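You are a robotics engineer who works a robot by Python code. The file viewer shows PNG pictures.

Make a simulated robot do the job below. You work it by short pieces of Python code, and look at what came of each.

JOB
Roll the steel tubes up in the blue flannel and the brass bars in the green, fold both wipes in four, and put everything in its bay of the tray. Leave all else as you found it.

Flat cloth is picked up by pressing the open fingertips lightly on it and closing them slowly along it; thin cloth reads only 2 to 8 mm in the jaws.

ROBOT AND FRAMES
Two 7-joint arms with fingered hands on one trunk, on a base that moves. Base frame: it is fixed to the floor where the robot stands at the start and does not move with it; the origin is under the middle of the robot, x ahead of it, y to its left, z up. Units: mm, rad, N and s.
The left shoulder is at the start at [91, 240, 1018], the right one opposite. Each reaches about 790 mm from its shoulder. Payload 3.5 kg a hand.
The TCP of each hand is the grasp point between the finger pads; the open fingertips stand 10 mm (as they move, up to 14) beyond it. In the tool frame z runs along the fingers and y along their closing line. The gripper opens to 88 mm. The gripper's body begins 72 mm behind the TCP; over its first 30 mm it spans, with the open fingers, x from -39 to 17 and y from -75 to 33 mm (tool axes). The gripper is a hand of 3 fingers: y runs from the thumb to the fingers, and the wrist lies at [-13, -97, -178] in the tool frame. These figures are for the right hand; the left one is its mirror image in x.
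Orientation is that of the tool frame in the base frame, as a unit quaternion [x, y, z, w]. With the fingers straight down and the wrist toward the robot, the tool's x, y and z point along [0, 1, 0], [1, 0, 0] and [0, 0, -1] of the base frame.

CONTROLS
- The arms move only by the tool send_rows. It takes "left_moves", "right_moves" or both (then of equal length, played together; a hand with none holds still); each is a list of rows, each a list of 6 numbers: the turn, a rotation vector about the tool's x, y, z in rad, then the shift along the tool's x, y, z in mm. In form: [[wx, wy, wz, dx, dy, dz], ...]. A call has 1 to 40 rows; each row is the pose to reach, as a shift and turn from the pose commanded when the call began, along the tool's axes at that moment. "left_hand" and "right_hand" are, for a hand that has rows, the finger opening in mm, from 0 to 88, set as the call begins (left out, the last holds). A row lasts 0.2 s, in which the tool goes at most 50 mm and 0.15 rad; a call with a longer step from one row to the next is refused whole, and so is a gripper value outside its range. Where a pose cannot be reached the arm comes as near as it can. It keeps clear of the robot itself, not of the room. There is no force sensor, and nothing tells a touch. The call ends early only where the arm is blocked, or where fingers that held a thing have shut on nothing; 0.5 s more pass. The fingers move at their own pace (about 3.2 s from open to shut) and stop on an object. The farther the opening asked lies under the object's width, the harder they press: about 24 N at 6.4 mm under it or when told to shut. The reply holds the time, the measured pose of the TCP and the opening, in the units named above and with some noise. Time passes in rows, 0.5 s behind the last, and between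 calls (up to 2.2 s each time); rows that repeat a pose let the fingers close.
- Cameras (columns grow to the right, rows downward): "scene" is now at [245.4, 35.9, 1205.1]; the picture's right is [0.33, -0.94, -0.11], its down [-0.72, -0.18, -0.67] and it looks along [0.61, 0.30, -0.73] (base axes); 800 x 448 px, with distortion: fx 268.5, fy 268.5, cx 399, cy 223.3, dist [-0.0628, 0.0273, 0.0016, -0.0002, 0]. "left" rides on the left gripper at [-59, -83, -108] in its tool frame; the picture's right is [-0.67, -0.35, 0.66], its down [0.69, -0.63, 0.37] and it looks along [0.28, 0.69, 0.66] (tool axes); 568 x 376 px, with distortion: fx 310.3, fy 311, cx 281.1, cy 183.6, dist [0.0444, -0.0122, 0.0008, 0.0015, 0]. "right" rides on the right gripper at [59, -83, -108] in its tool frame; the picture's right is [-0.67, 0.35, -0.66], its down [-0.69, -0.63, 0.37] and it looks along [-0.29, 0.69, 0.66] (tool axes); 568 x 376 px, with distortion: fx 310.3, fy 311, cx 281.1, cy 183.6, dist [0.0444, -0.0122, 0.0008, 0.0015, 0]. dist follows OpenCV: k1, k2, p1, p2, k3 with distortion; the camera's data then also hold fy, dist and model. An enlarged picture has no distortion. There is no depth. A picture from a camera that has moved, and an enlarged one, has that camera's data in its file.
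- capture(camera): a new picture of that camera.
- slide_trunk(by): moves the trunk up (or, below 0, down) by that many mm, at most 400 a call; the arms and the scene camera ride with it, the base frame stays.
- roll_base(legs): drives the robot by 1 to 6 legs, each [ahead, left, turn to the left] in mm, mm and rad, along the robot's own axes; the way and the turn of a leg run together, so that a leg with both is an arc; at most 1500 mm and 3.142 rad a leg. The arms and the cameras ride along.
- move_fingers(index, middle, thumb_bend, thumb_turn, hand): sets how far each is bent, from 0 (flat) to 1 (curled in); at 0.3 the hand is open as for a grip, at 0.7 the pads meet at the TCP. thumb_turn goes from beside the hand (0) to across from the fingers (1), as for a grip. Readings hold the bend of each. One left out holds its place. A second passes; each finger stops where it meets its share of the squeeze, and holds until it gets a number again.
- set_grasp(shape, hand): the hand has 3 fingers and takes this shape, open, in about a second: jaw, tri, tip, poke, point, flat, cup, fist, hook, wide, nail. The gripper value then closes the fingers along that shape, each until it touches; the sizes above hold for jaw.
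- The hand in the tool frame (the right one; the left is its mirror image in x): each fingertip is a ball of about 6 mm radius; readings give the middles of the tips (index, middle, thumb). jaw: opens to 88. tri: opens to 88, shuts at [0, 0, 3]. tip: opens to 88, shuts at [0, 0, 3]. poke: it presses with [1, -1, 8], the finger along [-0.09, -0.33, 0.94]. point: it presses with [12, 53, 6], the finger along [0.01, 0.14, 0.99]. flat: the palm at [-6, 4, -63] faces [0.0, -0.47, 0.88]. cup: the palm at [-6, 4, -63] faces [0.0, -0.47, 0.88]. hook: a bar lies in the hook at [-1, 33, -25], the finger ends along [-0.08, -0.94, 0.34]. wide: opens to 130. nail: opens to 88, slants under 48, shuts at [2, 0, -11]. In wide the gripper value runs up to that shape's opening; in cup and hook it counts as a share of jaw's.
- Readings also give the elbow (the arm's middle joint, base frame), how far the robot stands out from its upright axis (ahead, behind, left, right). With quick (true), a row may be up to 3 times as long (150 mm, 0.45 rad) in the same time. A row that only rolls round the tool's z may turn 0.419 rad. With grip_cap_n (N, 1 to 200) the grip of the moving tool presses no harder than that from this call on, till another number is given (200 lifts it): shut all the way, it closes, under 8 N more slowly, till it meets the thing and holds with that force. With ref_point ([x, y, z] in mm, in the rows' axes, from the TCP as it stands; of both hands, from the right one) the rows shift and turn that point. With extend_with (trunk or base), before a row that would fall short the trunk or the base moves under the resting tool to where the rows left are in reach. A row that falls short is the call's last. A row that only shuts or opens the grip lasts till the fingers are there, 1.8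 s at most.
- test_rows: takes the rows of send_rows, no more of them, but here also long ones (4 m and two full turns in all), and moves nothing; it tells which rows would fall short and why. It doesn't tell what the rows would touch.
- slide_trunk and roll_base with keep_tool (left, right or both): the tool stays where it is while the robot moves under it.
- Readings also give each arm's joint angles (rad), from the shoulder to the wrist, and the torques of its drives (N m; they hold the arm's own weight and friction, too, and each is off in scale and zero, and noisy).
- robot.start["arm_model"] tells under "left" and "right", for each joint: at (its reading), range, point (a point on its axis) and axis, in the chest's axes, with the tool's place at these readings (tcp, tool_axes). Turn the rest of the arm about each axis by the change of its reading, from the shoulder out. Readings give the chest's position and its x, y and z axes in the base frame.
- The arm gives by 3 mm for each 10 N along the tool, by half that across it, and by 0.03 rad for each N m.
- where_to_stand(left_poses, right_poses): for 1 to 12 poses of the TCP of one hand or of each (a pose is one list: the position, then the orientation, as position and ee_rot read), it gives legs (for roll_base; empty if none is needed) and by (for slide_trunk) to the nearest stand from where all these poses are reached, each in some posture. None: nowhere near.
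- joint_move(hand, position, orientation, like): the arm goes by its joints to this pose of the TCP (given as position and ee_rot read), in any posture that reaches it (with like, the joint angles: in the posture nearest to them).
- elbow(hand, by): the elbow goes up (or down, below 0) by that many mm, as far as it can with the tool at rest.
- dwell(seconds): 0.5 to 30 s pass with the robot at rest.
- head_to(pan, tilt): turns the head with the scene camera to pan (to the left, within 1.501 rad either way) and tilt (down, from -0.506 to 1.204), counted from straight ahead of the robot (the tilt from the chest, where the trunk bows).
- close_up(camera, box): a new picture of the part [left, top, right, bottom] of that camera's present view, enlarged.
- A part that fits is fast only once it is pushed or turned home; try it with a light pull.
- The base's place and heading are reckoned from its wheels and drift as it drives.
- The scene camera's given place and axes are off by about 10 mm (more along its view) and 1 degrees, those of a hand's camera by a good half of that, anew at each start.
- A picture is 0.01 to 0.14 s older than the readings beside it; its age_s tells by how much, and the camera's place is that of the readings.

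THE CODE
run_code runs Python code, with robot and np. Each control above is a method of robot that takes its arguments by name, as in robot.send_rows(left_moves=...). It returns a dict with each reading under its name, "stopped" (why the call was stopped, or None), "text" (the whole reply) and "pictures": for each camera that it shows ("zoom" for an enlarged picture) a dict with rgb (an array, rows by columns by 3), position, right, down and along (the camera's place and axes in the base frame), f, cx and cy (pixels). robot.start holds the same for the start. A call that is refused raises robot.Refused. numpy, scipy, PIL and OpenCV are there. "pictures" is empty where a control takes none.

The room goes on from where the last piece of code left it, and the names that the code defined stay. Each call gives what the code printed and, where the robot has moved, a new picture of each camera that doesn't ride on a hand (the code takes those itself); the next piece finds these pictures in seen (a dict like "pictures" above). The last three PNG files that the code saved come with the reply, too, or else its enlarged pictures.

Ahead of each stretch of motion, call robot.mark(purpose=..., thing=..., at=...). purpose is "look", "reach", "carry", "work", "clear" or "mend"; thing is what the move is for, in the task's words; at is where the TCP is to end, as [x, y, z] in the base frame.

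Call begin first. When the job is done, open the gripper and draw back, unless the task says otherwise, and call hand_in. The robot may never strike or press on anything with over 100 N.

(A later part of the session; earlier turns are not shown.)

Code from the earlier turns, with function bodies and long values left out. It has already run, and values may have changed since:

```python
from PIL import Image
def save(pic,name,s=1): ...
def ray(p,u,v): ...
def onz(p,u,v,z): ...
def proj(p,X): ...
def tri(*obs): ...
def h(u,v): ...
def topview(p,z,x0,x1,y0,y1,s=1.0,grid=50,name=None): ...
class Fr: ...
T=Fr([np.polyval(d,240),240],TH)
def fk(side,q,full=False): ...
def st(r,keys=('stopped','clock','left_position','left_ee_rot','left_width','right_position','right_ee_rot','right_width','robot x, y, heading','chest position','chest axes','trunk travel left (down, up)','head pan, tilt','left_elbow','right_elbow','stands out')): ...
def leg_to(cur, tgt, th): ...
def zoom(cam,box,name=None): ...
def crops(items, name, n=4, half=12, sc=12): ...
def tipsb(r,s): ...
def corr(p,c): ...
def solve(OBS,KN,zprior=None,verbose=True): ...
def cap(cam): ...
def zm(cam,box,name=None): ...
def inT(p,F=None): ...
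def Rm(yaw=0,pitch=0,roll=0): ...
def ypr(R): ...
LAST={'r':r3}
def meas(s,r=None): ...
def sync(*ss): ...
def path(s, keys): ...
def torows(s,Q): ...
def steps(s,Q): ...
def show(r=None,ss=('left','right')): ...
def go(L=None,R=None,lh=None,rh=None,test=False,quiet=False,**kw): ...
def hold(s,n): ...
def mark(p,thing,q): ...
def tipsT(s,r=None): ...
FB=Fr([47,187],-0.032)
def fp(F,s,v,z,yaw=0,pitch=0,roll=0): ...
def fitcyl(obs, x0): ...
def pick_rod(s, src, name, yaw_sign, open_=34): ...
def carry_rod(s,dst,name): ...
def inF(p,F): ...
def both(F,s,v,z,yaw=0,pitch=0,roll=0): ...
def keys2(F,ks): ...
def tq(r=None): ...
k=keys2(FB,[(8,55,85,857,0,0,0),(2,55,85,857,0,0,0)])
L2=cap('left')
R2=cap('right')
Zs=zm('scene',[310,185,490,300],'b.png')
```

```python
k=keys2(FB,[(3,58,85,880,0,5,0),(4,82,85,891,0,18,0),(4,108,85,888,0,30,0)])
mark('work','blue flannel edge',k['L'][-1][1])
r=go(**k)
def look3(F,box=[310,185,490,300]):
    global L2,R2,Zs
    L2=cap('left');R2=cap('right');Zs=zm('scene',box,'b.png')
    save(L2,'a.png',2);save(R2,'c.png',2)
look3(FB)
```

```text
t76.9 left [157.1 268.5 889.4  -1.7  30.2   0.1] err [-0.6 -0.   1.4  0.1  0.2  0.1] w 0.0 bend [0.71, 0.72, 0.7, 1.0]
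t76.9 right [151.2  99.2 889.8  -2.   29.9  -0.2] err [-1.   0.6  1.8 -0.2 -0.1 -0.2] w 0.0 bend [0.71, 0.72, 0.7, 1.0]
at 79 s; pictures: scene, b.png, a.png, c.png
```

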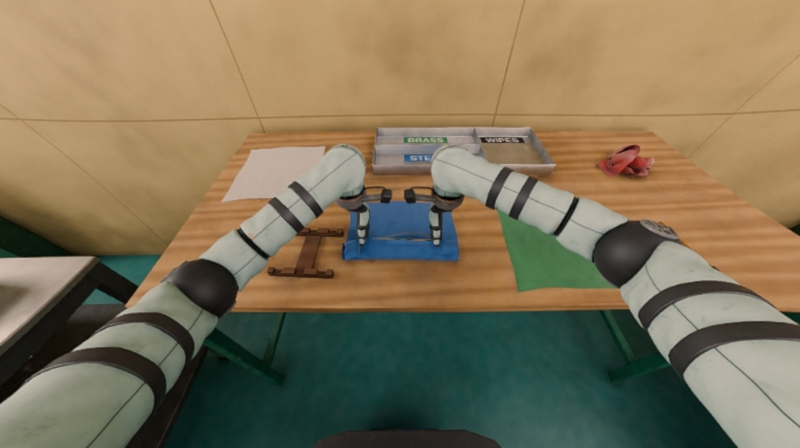

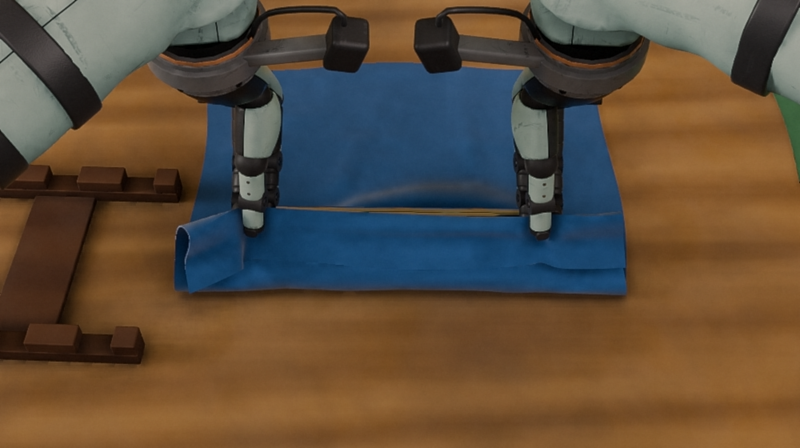

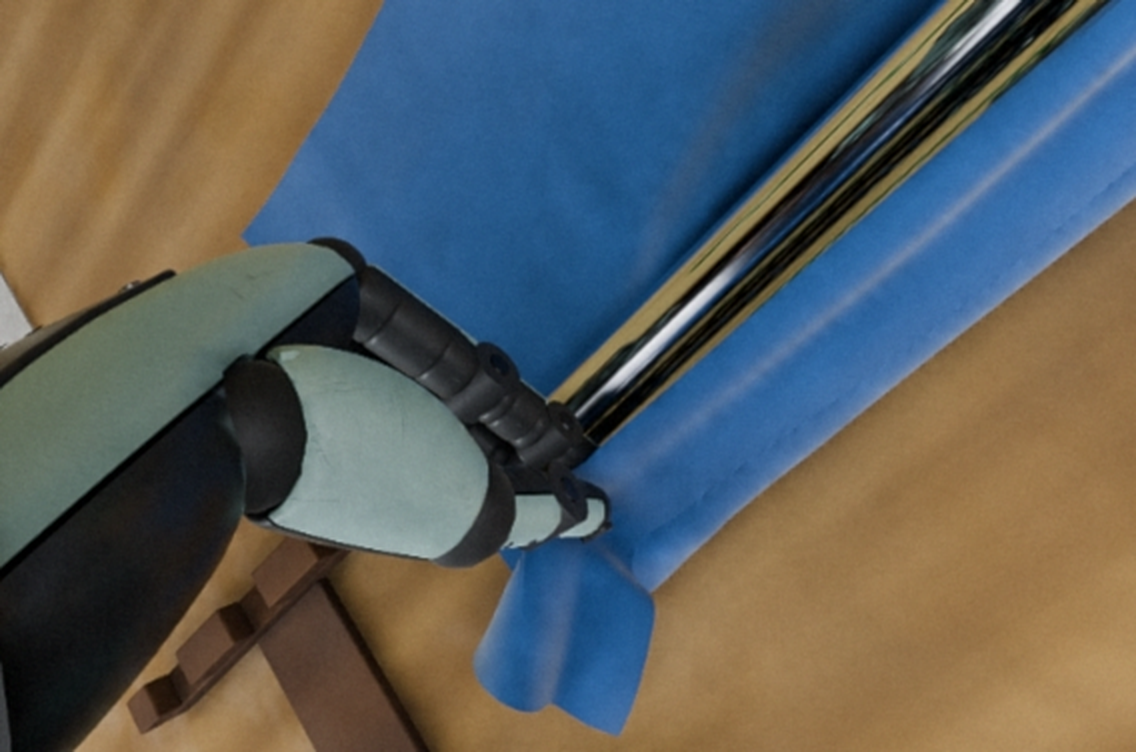

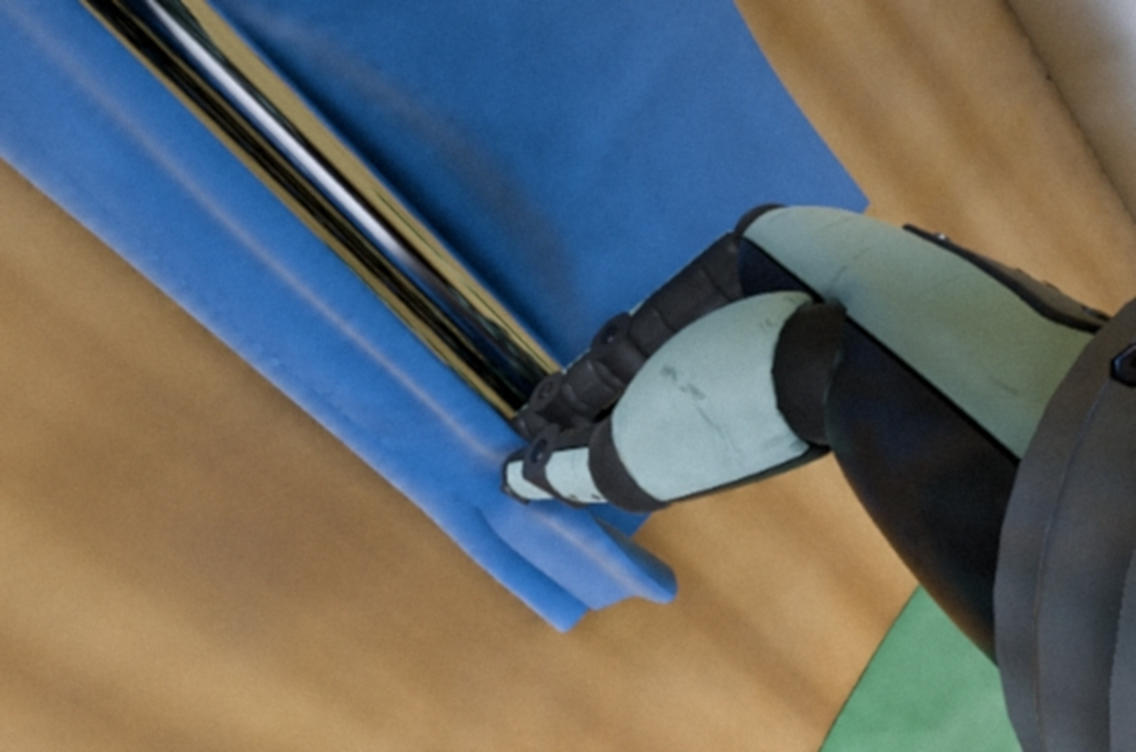

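```python
k=keys2(FB,[(6,128,85,892,0,8,0)])
mark('work','blue flannel edge',k['L'][-1][1])
r=go(**k,lh=34,rh=34)
print(FB.t(tipsT('left')),FB.t(tipsT('right')))
look3(FB)
```

```text
t81.2 left [177.1 268.3 893.5  -2.    8.   -0.1] err [-0.6  0.4  1.5 -0.1 -0.  -0.1] w 32.9 bend [0.54, 0.55, 0.55, 1.0]
t81.2 right [171.6  98.8 893.9  -1.7   8.   -0.1] err [-0.7  0.8  1.9  0.2 -0.  -0.1] w 35.1 bend [0.55, 0.55, 0.53, 1.0]
[[148.8  80.5 886.3]
 [149.6  94.1 886.6]
 [102.9  85.6 894. ]] [[150.3 -79.  886.9]
 [150.1 -93.1 887.7]
 [103.1 -84.6 895.2]]
at 81 s; pictures: scene, b.png, a.png, c.png
```

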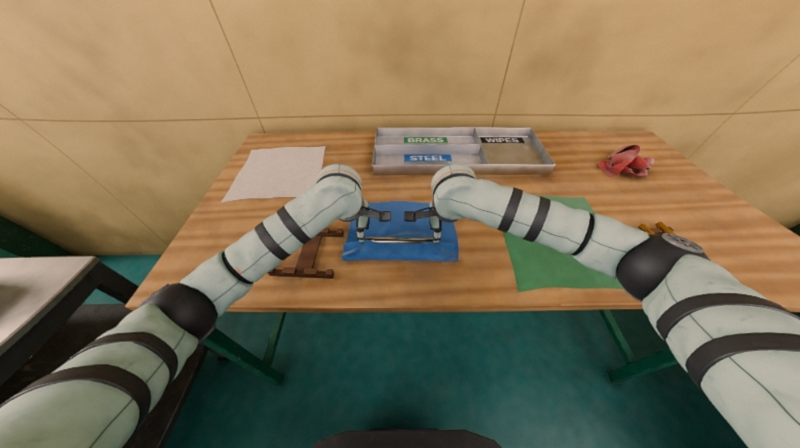

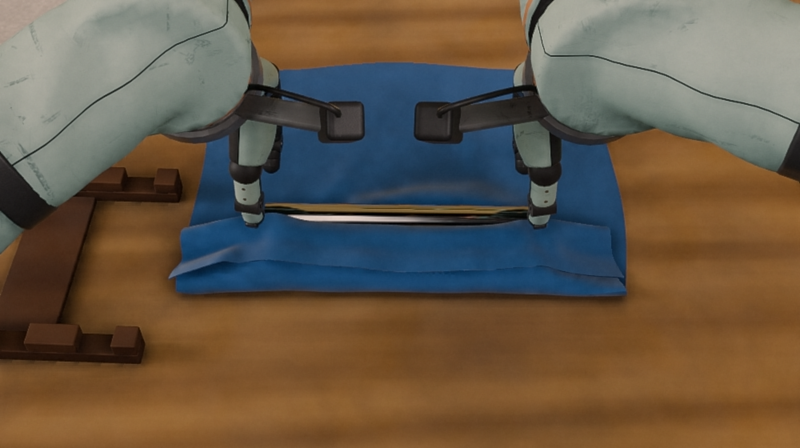

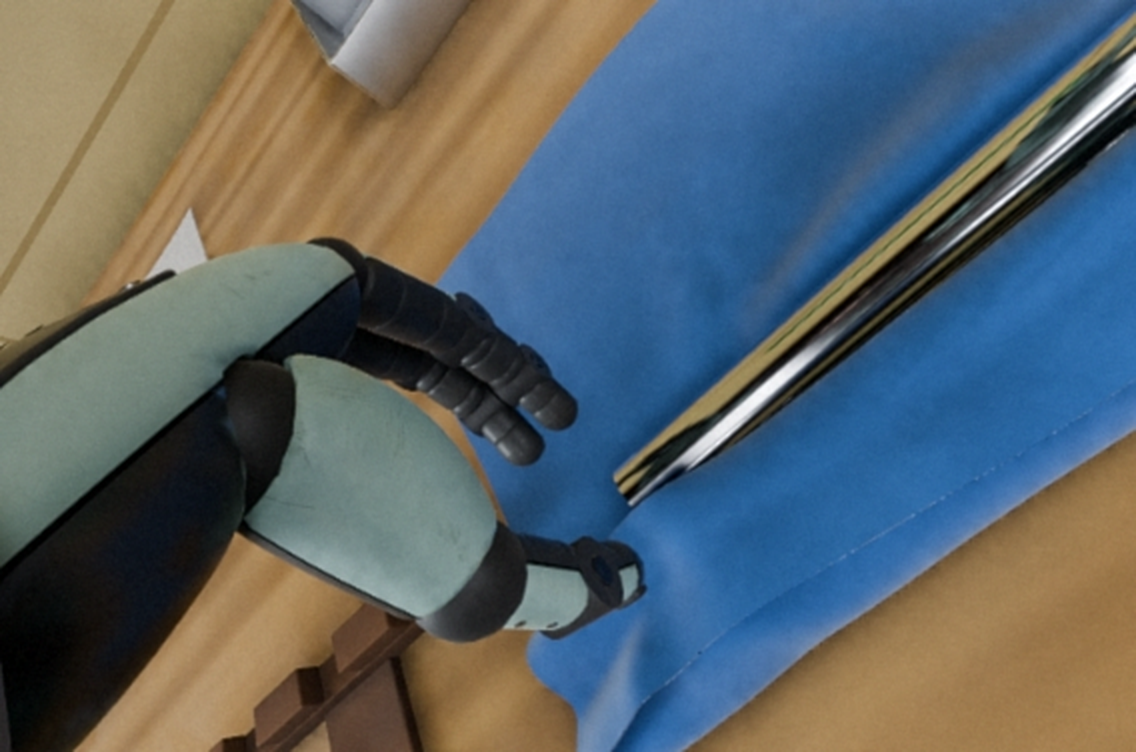

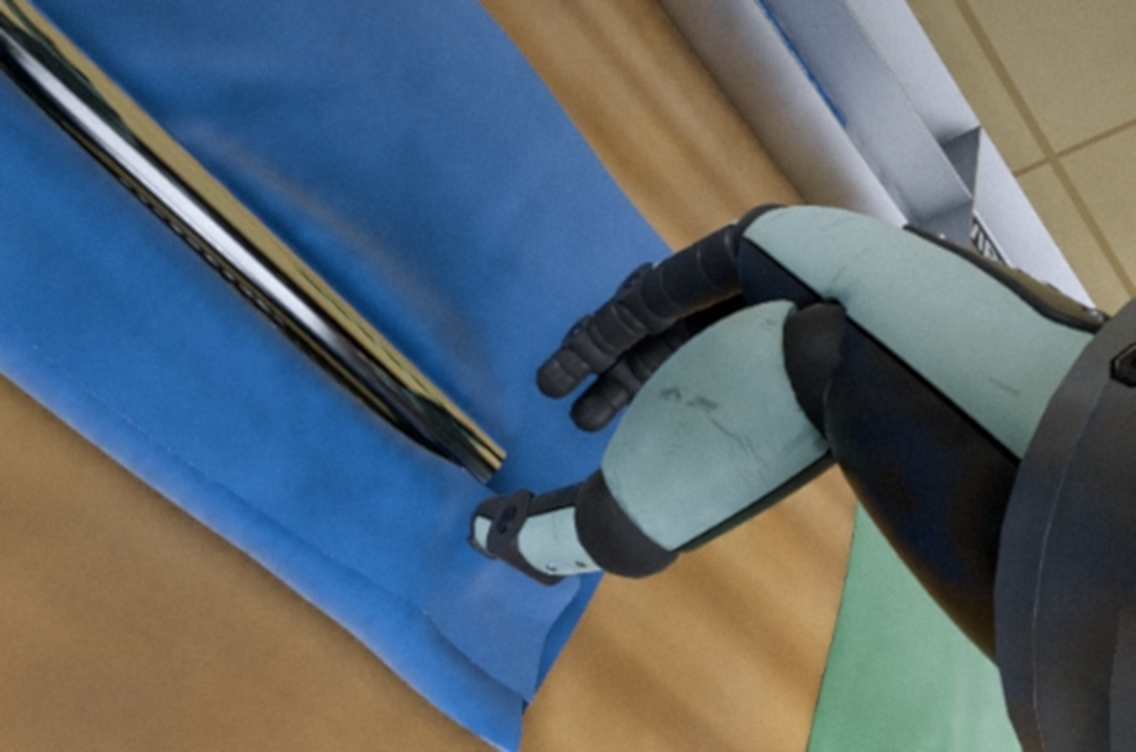

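```python
def pair(F,z,name,s0=40,s1=200,v0=-160,v1=160,sc=2.4,ps=None):
    Image.fromarray(np.vstack([topview(inF(p,F),z,s0,s1,v0,v1,sc,20) for p in (ps or (L2,R2,Zs))])).save(name)
pair(FB,871,'a.png',sc=3,s0=50,s1=170)
z=zm('left',[280,170,568,376],'b.png');z=zm('scene',[335,220,465,275],'c.png')
```

```text
at 81 s; pictures: a.png, b.png, c.png
```

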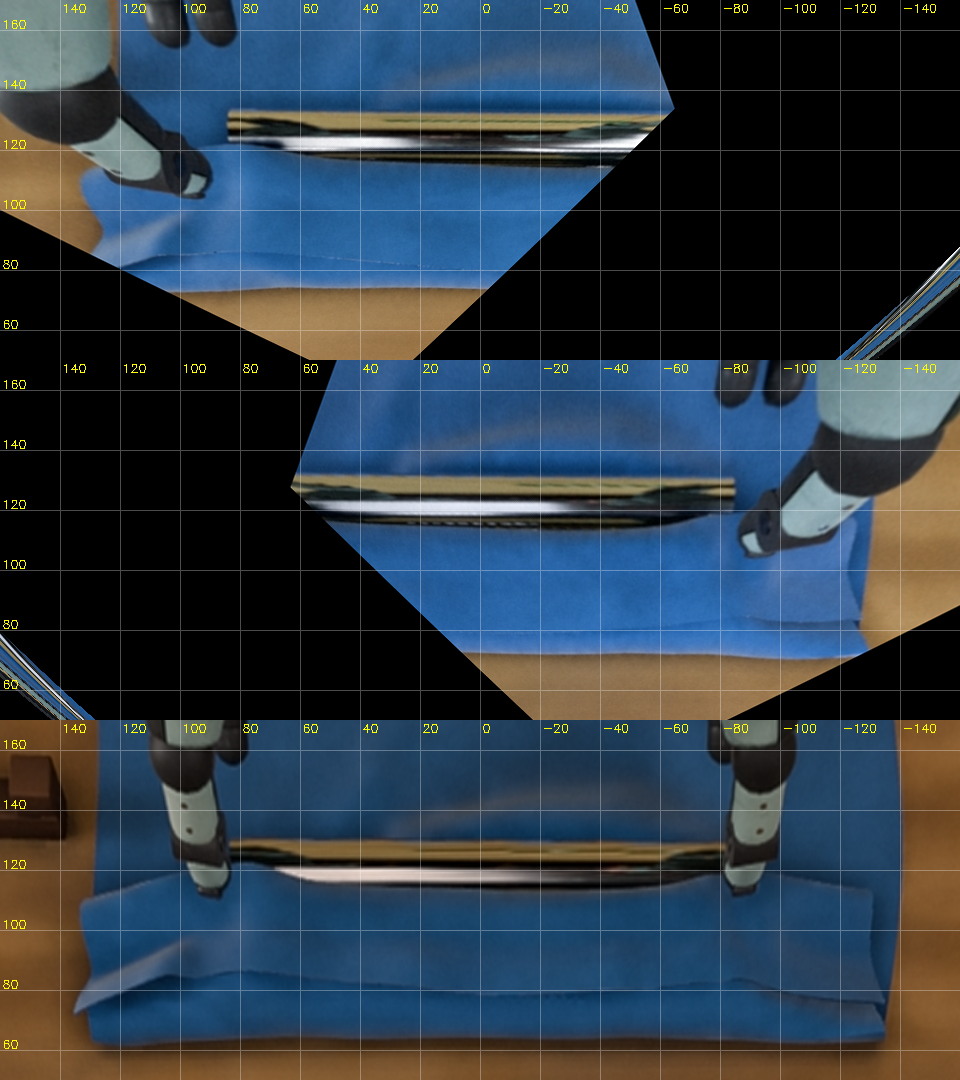

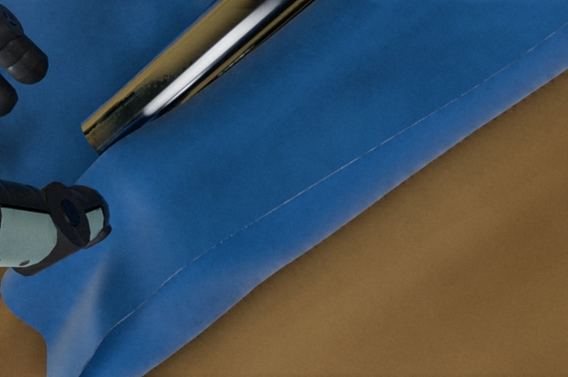

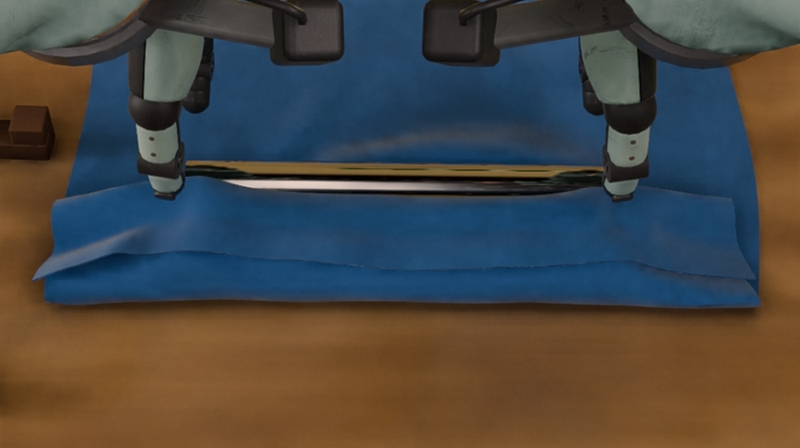

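```python
def tippose(F,sgn,s,v,z,w,pitch,lean,tip='thumb',yaw=0):
    # pose that puts that tip's centre at (s, sgn*v, z) in F
    q=fp(F,0,0,0,-sgn*yaw,pitch,-sgn*lean)
    t={'thumb':[0,-w/2-7.5,2.5],'fing':[2*sgn,w/2+6,3]}[tip] if isinstance(tip,str) else tip
    q[:3]=F.b([s,sgn*v,z])-T.R.T@Rm(*q[3:])@np.array(t,float)
    return q
def tkeys(F,ks,**kw): return dict(L=[(n,tippose(F,1,*a,**kw)) for n,*a in ks],R=[(n,tippose(F,-1,*a,**kw)) for n,*a in ks])
k=tkeys(FB,[(5,90,68,890,43,13,9),(3,89.5,68,878.5,43,13,9)])
mark('work','blue flannel hem',k['L'][-1][1])
r=go(**k,lh=43,rh=43);tq()
print(FB.t(tipsT('left')),FB.t(tipsT('right')))
look3(FB)
```

```text
t83.1 left [166.7 251.8 875.3  -1.9  12.8  -8.7] err [-0.8  0.2  0.9 -0.1 -0.2  0.3] w 40.7 bend [0.51, 0.5, 0.52, 1.0]
t83.1 right [162.6 114.9 876.1  -1.6  13.    9.1] err [-0.4  0.1  1.7  0.2  0.   0.1] w 42.5 bend [0.51, 0.51, 0.5, 1.0]
[8.88, 2.23, 5.85, 5.22, -0.02, 0.19, 0.11] [13.11, 2.3, 6.05, 2.48, -0.08, 0.14, 0.05]
[[143.3  63.7 867.1]
 [143.6  76.6 863.2]
 [ 90.   67.5 878.2]] [[143.7 -63.  868.4]
 [144.2 -76.  865.2]
 [ 90.5 -68.1 880.2]]
at 83 s; pictures: scene, b.png, a.png, c.png
```

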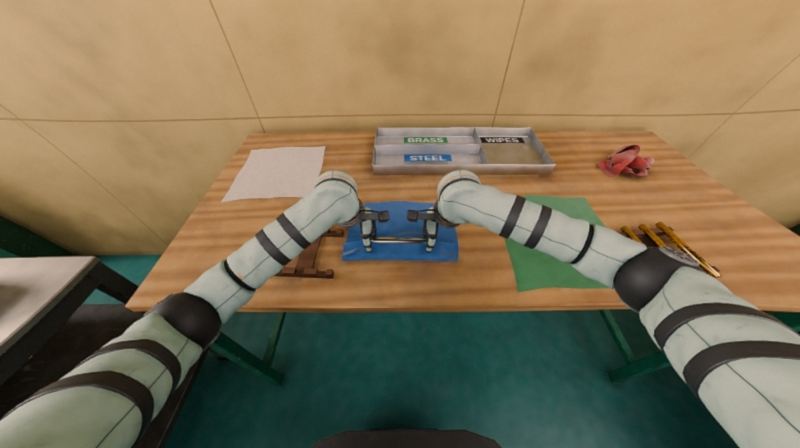

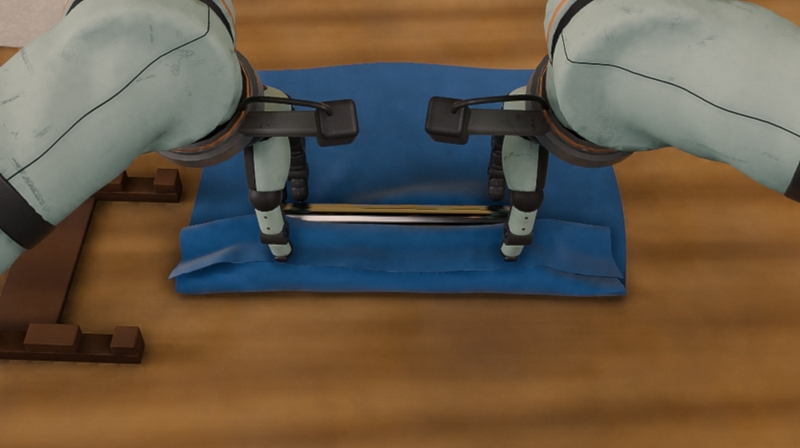

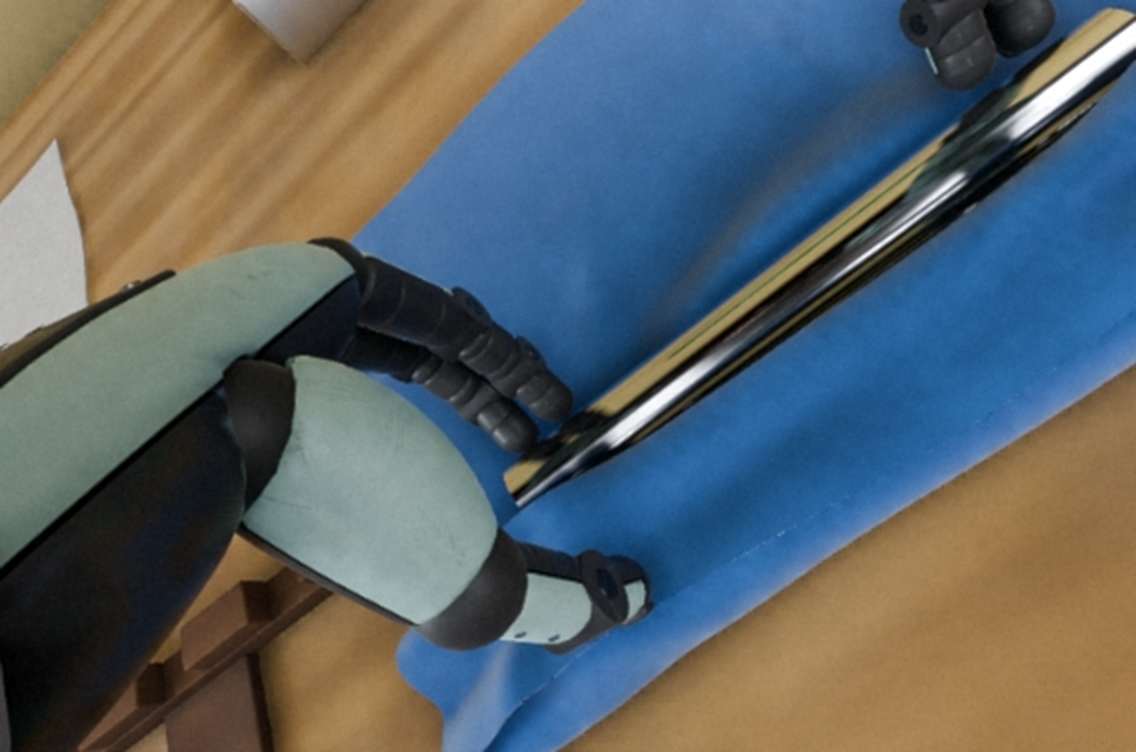

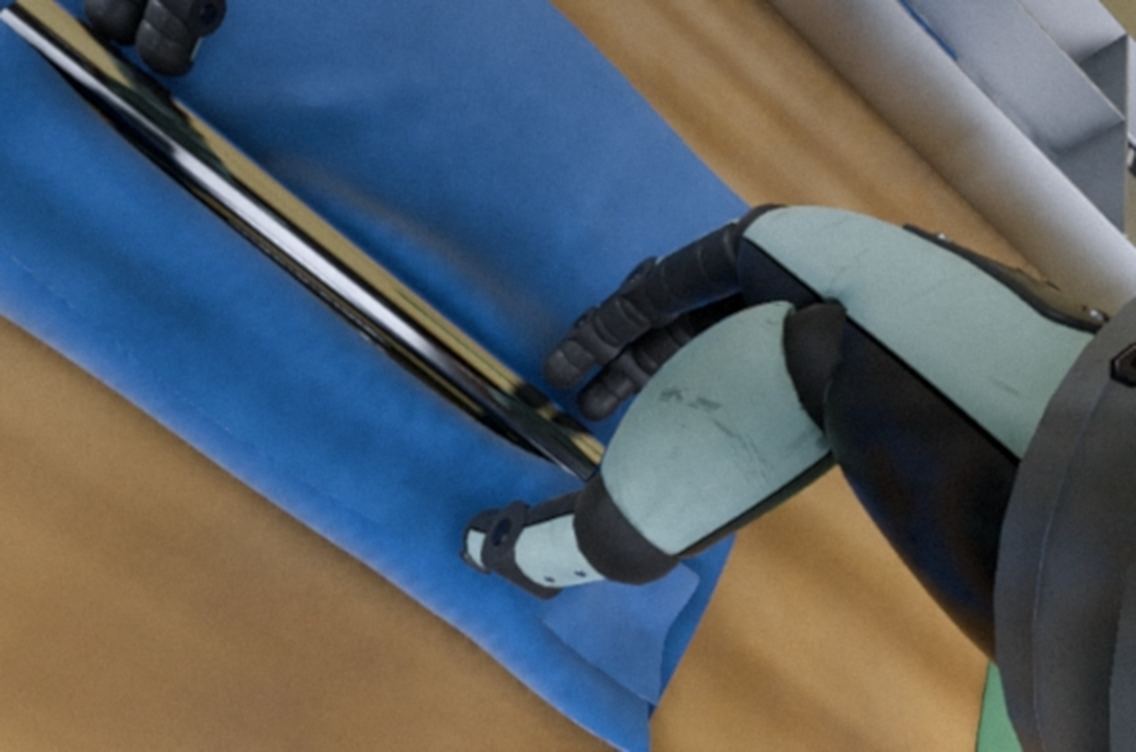

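```python
r=go(L=[(2,tippose(FB,1,90.5,68,875.5,43,12,9))],R=[(2,tippose(FB,-1,89,68,874.5,43,12,9))]);tq()
print(FB.t(tipsT('left')),FB.t(tipsT('right')))
```

```text
t84.0 left [167.5 251.6 874.   -2.   12.   -9.1] err [-1.   0.1  2.1 -0.2  0.  -0.1] w 41.1 bend [0.51, 0.5, 0.51, 1.0]
t84.0 right [161.7 115.2 873.1  -1.5  12.3   9.1] err [-1.   0.4  2.2  0.3  0.3  0.1] w 42.9 bend [0.51, 0.51, 0.5, 1.0]
[8.55, 2.55, 5.75, 4.78, 0.0, 0.19, 0.07] [12.29, 2.62, 5.08, 1.89, 0.01, 0.1, 0.02]
[[144.2  63.6 866.1]
 [144.6  76.4 862.2]
 [ 90.8  67.4 876.5]] [[142.8 -62.7 865.7]
 [143.4 -75.7 862.6]
 [ 89.5 -67.9 876.8]]
at 84 s; pictures: scene
```

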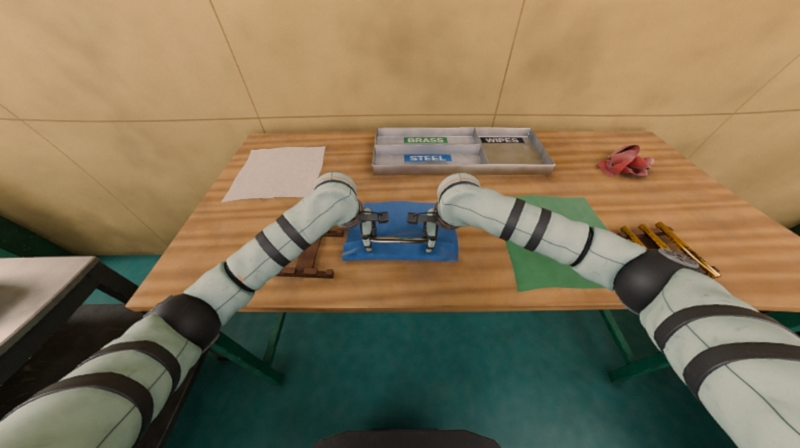

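```python
def sweep(sgn,z):
    Q=[]
    for f in np.linspace(0,1,7)[1:]:
        w=42-28*f; Q.append(tippose(FB,sgn,90+30*f,68,z,w,12+11*f**1.5,9))
    return np.array(Q)
r=go(L=sweep(1,874.8),R=sweep(-1,873.9),lh=14,rh=14);tq()
print(FB.t(tipsT('left')),FB.t(tipsT('right')))
look3(FB)
```

```text
t85.6 left [183.1 251.5 872.8  -2.2  22.8  -9.2] err [-0.3  0.4  1.4 -0.3 -0.2 -0.2] w 18.5 bend [0.66, 0.63, 0.62, 1.0]
t85.6 right [178.2 115.2 871.8  -1.6  23.    9. ] err [-0.9  0.9  1.3  0.2  0.   0. ] w 18.1 bend [0.66, 0.63, 0.62, 1.0]
[9.27, 2.83, 4.74, 4.72, 0.01, 0.09, 0.12] [13.52, 3.17, 4.68, 2.18, 0.04, 0.11, 0.06]
[[143.8  63.1 865.8]
 [145.3  76.5 862.6]
 [123.3  67.6 876.2]] [[142.8 -61.9 865.7]
 [144.7 -75.7 862.4]
 [120.9 -66.1 875.1]]
at 86 s; pictures: scene, b.png, a.png, c.png
```

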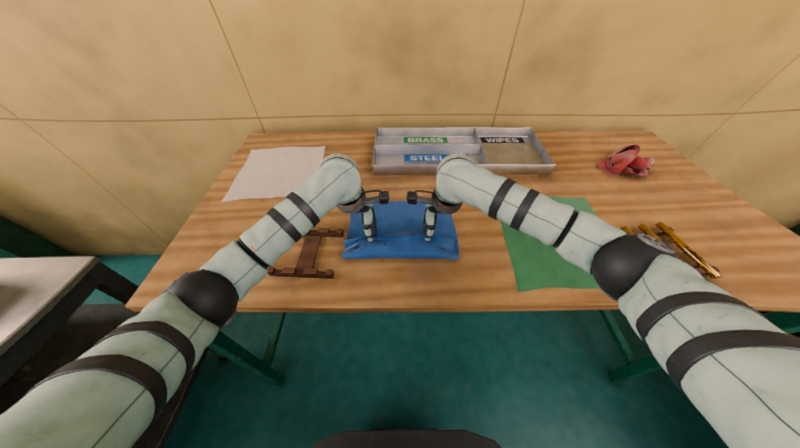

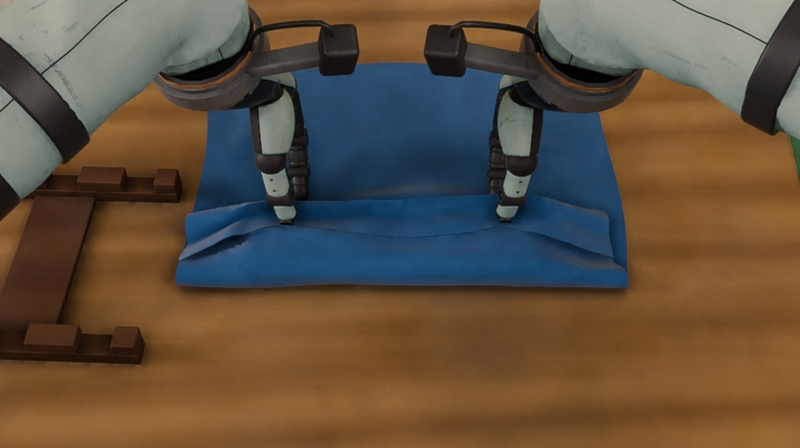

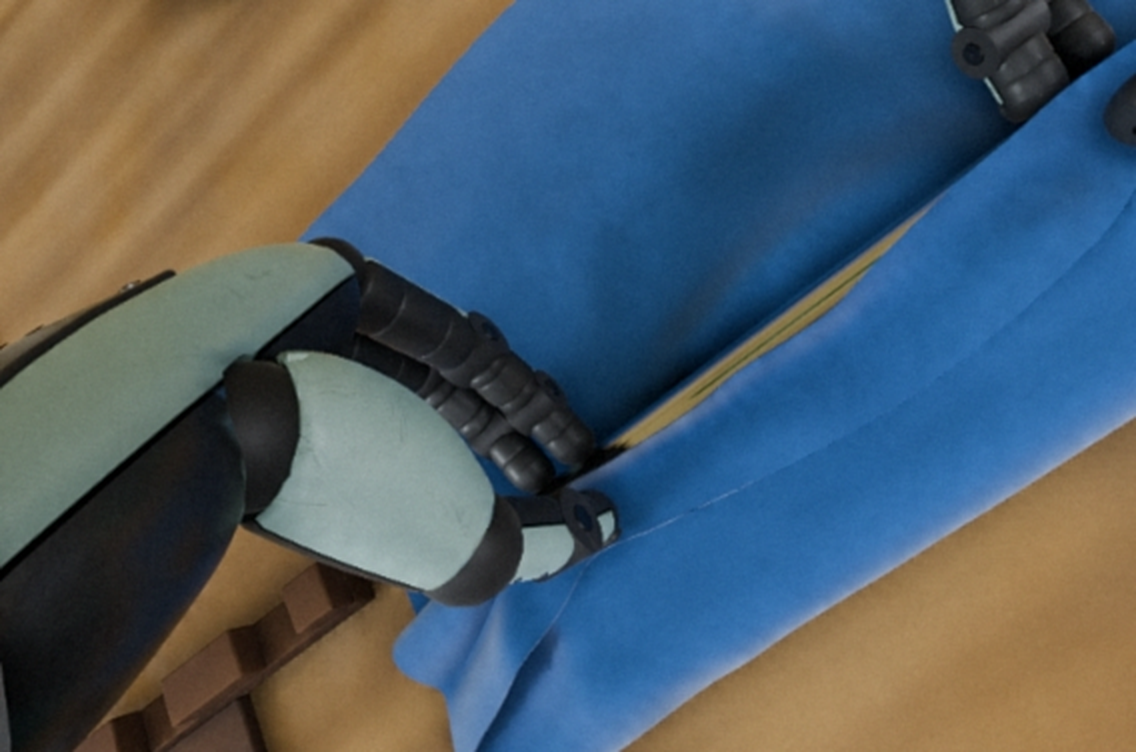

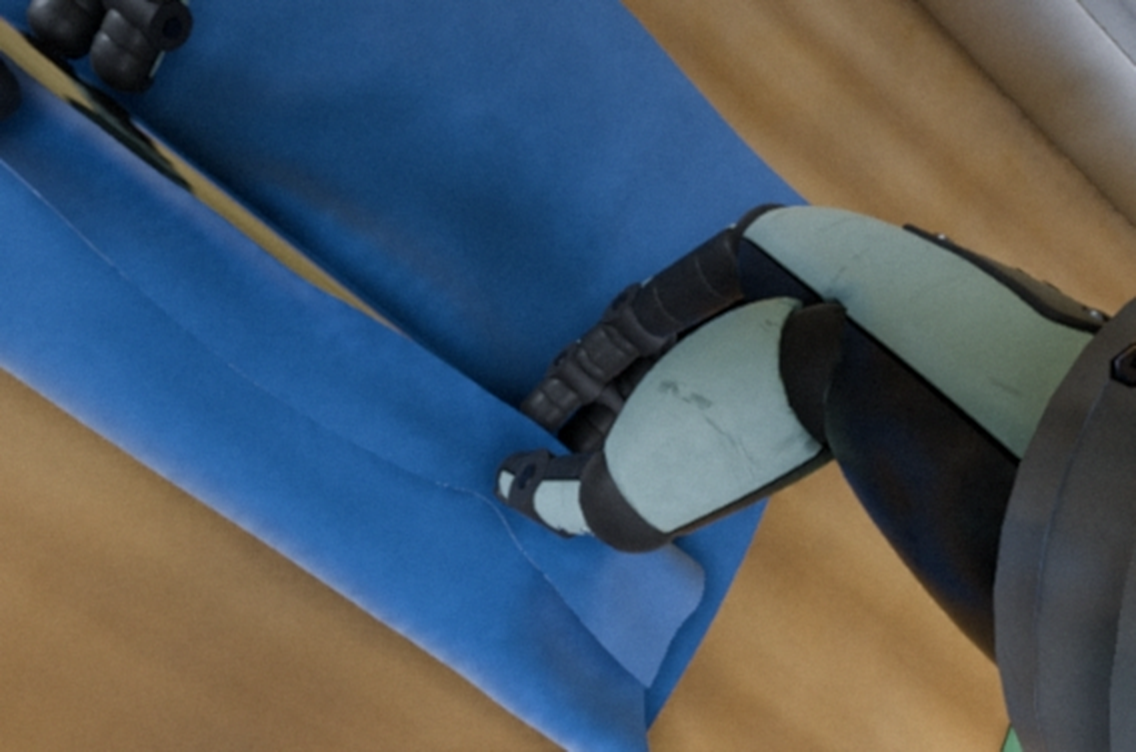

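```python
ks=[(2,130,68,874.3,15,18,9),(2,140,68,871.5,15,10,9),(2,147.5,68,864,15,2,9),(2,155,68,859,15,-4,9),(2,166,68,859,15,-5,9),(3,172,68,882,15,-5,9)]
k=tkeys(FB,ks);mark('work','blue flannel hem',k['L'][-1][1])
r=go(**k)
print(FB.t(tipsT('left')),FB.t(tipsT('right')))
look3(FB)
```

```text
t89.5 left [234.8 249.8 887.3  -1.9  -5.   -8.9] err [-1.   0.4  1.5 -0.   0.   0.1] w 11.8 bend [0.64, 0.64, 0.65, 1.0]
t89.5 right [230.2 113.3 887.2  -1.8  -4.9   9.1] err [-1.2  0.7  1.4  0.1  0.1  0.1] w 14.1 bend [0.64, 0.64, 0.64, 1.0]
[[197.7  63.1 885.7]
 [199.   78.  884.5]
 [173.2  68.1 883.2]] [[198.1 -62.2 886.4]
 [199.1 -76.2 883.9]
 [173.1 -67.9 884.1]]
at 89 s; pictures: scene, b.png, a.png, c.png
```

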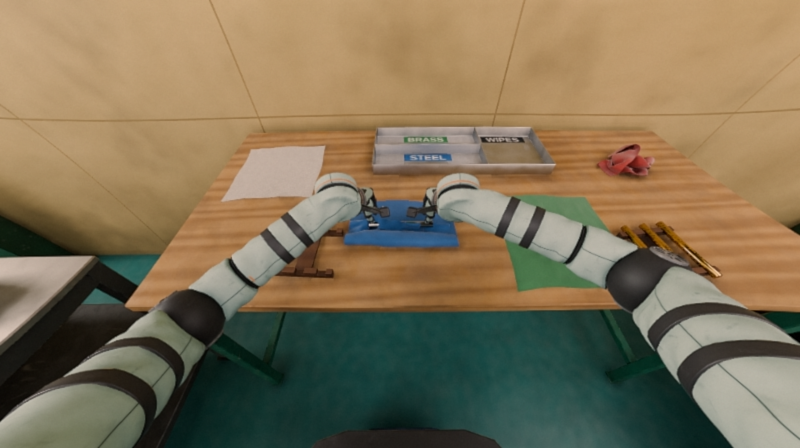

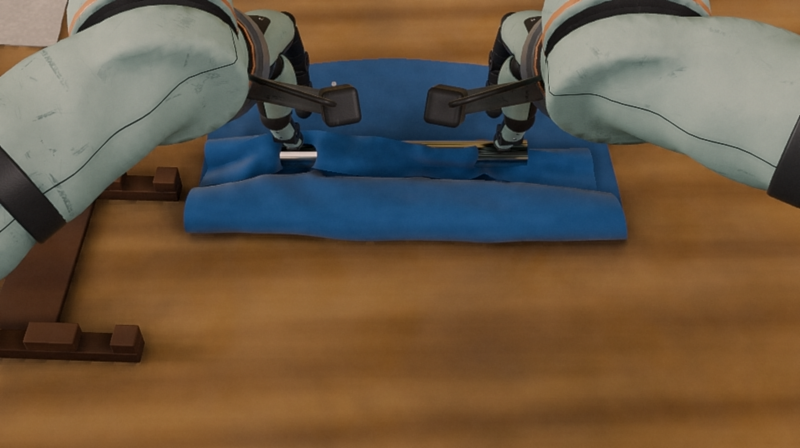

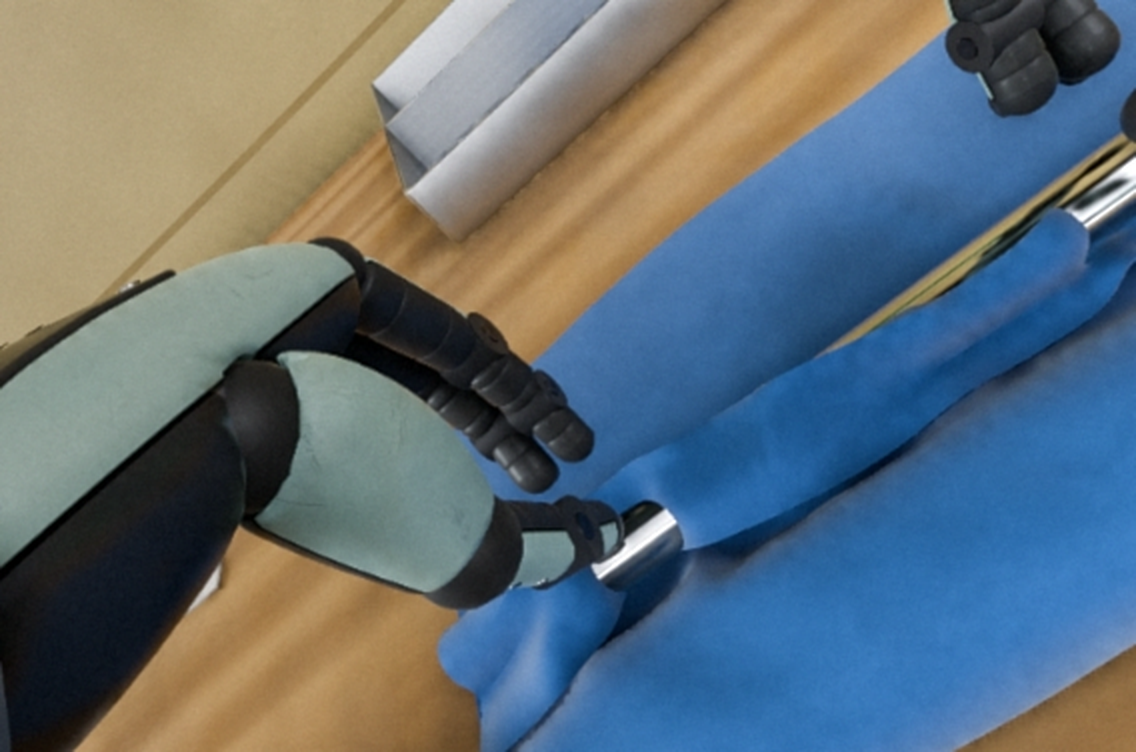

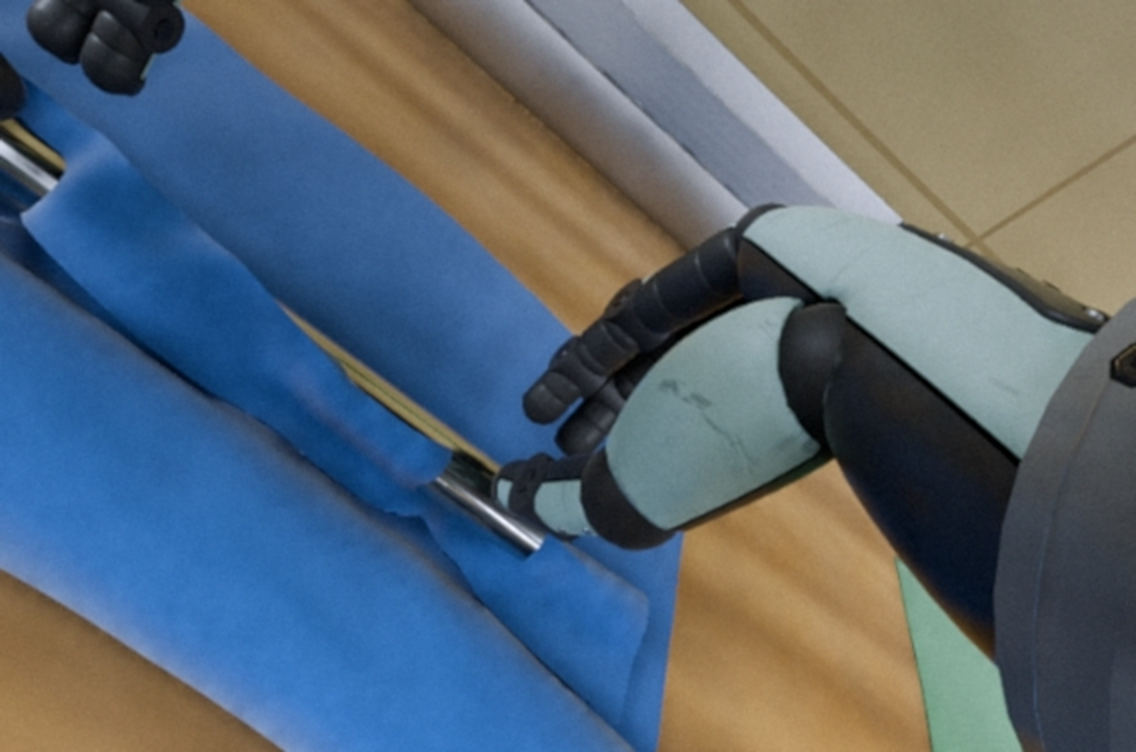

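```python
za=zm('left',[240,210,390,310]);zb=zm('right',[170,190,320,290]);zc=zm('left',[440,60,568,160]);zd=zm('right',[0,40,140,140])
Image.fromarray(np.vstack([np.hstack([za['rgb'],zb['rgb']]),np.hstack([zd['rgb'],zc['rgb']])]).astype(np.uint8)).save('a.png')
z=zm('scene',[338,195,464,255],'b.png')
pair(FB,862,'c.png',sc=3,s0=100,s1=230)
```

```text
at 89 s; pictures: a.png, b.png, c.png
```

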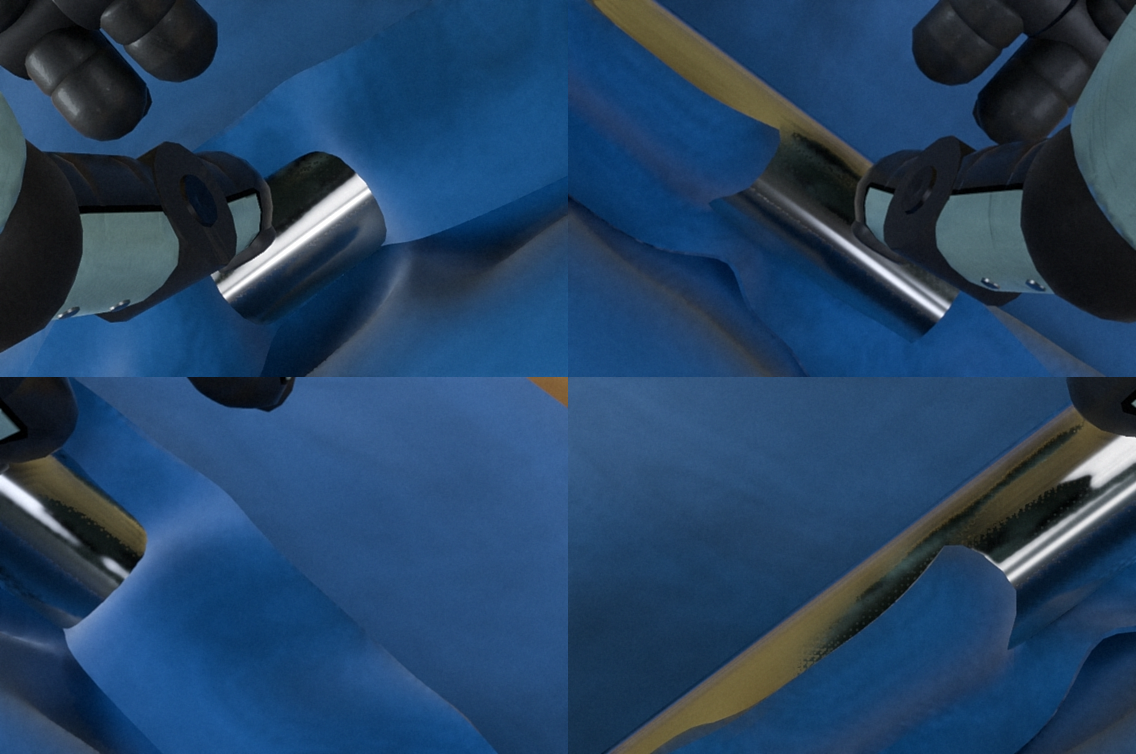

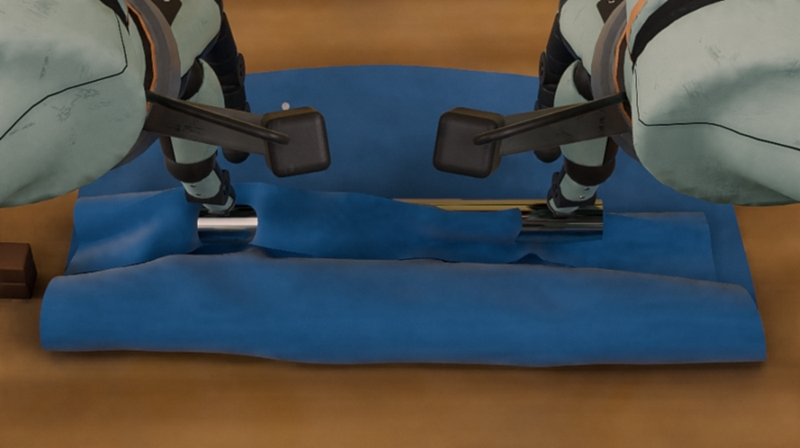

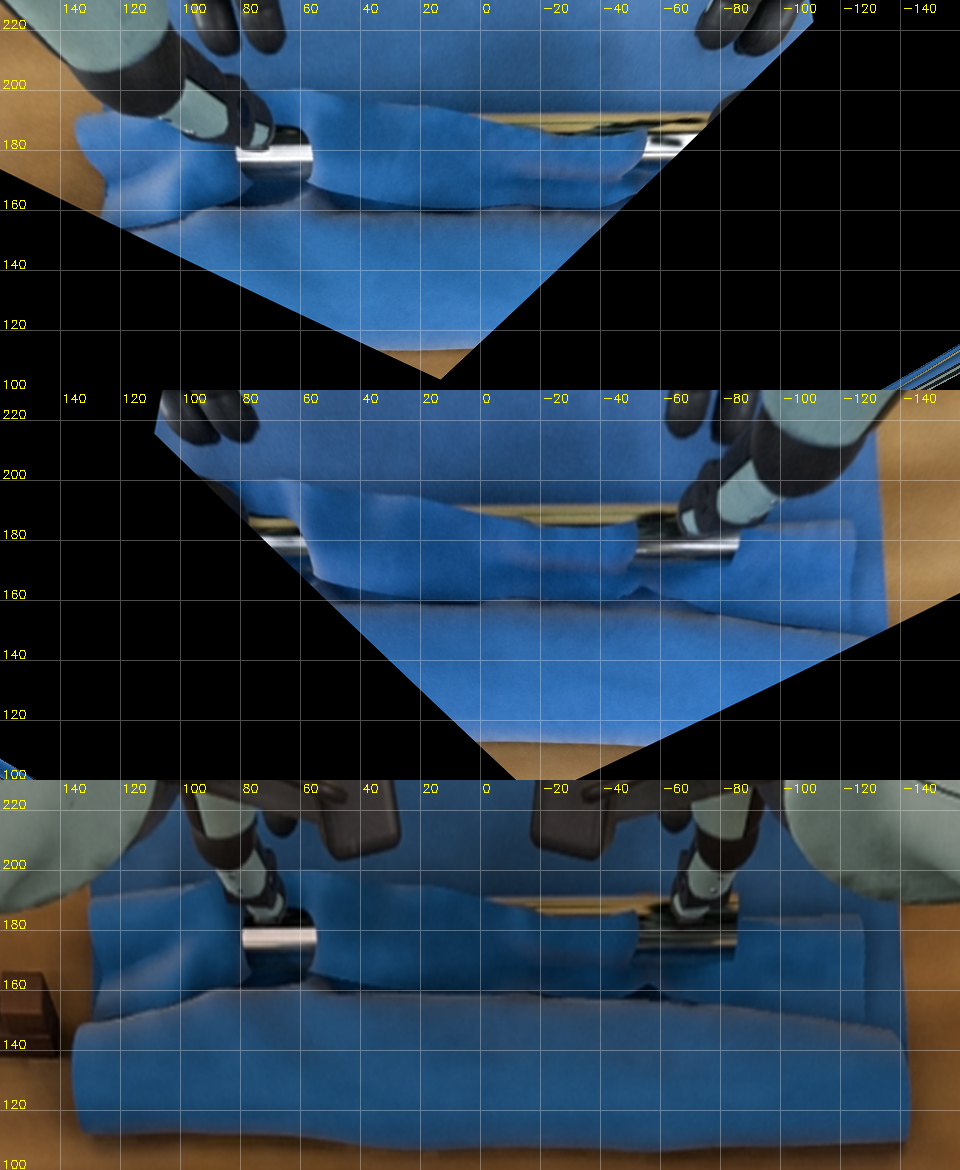

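```python
za=zm('left',[200,270,360,376],'a.png')
zs=zm('scene',[335,205,395,250],'b.png')
Image.fromarray(np.vstack([np.hstack([topview(inF(p,FB),z,130,215,50,150,4.5,20) for p in (L2,R2,zs)]) for z in (855,868)])).save('c.png')
print(inF(L2,FB)['position'],inF(R2,FB)['position'],inF(zs,FB)['position'])
```

```text
[ 90.4  25.5 996.9] [ 81.  -30.4 999.2] [-277.7  -12.  1378.8]
at 89 s; pictures: a.png, b.png, c.png
```

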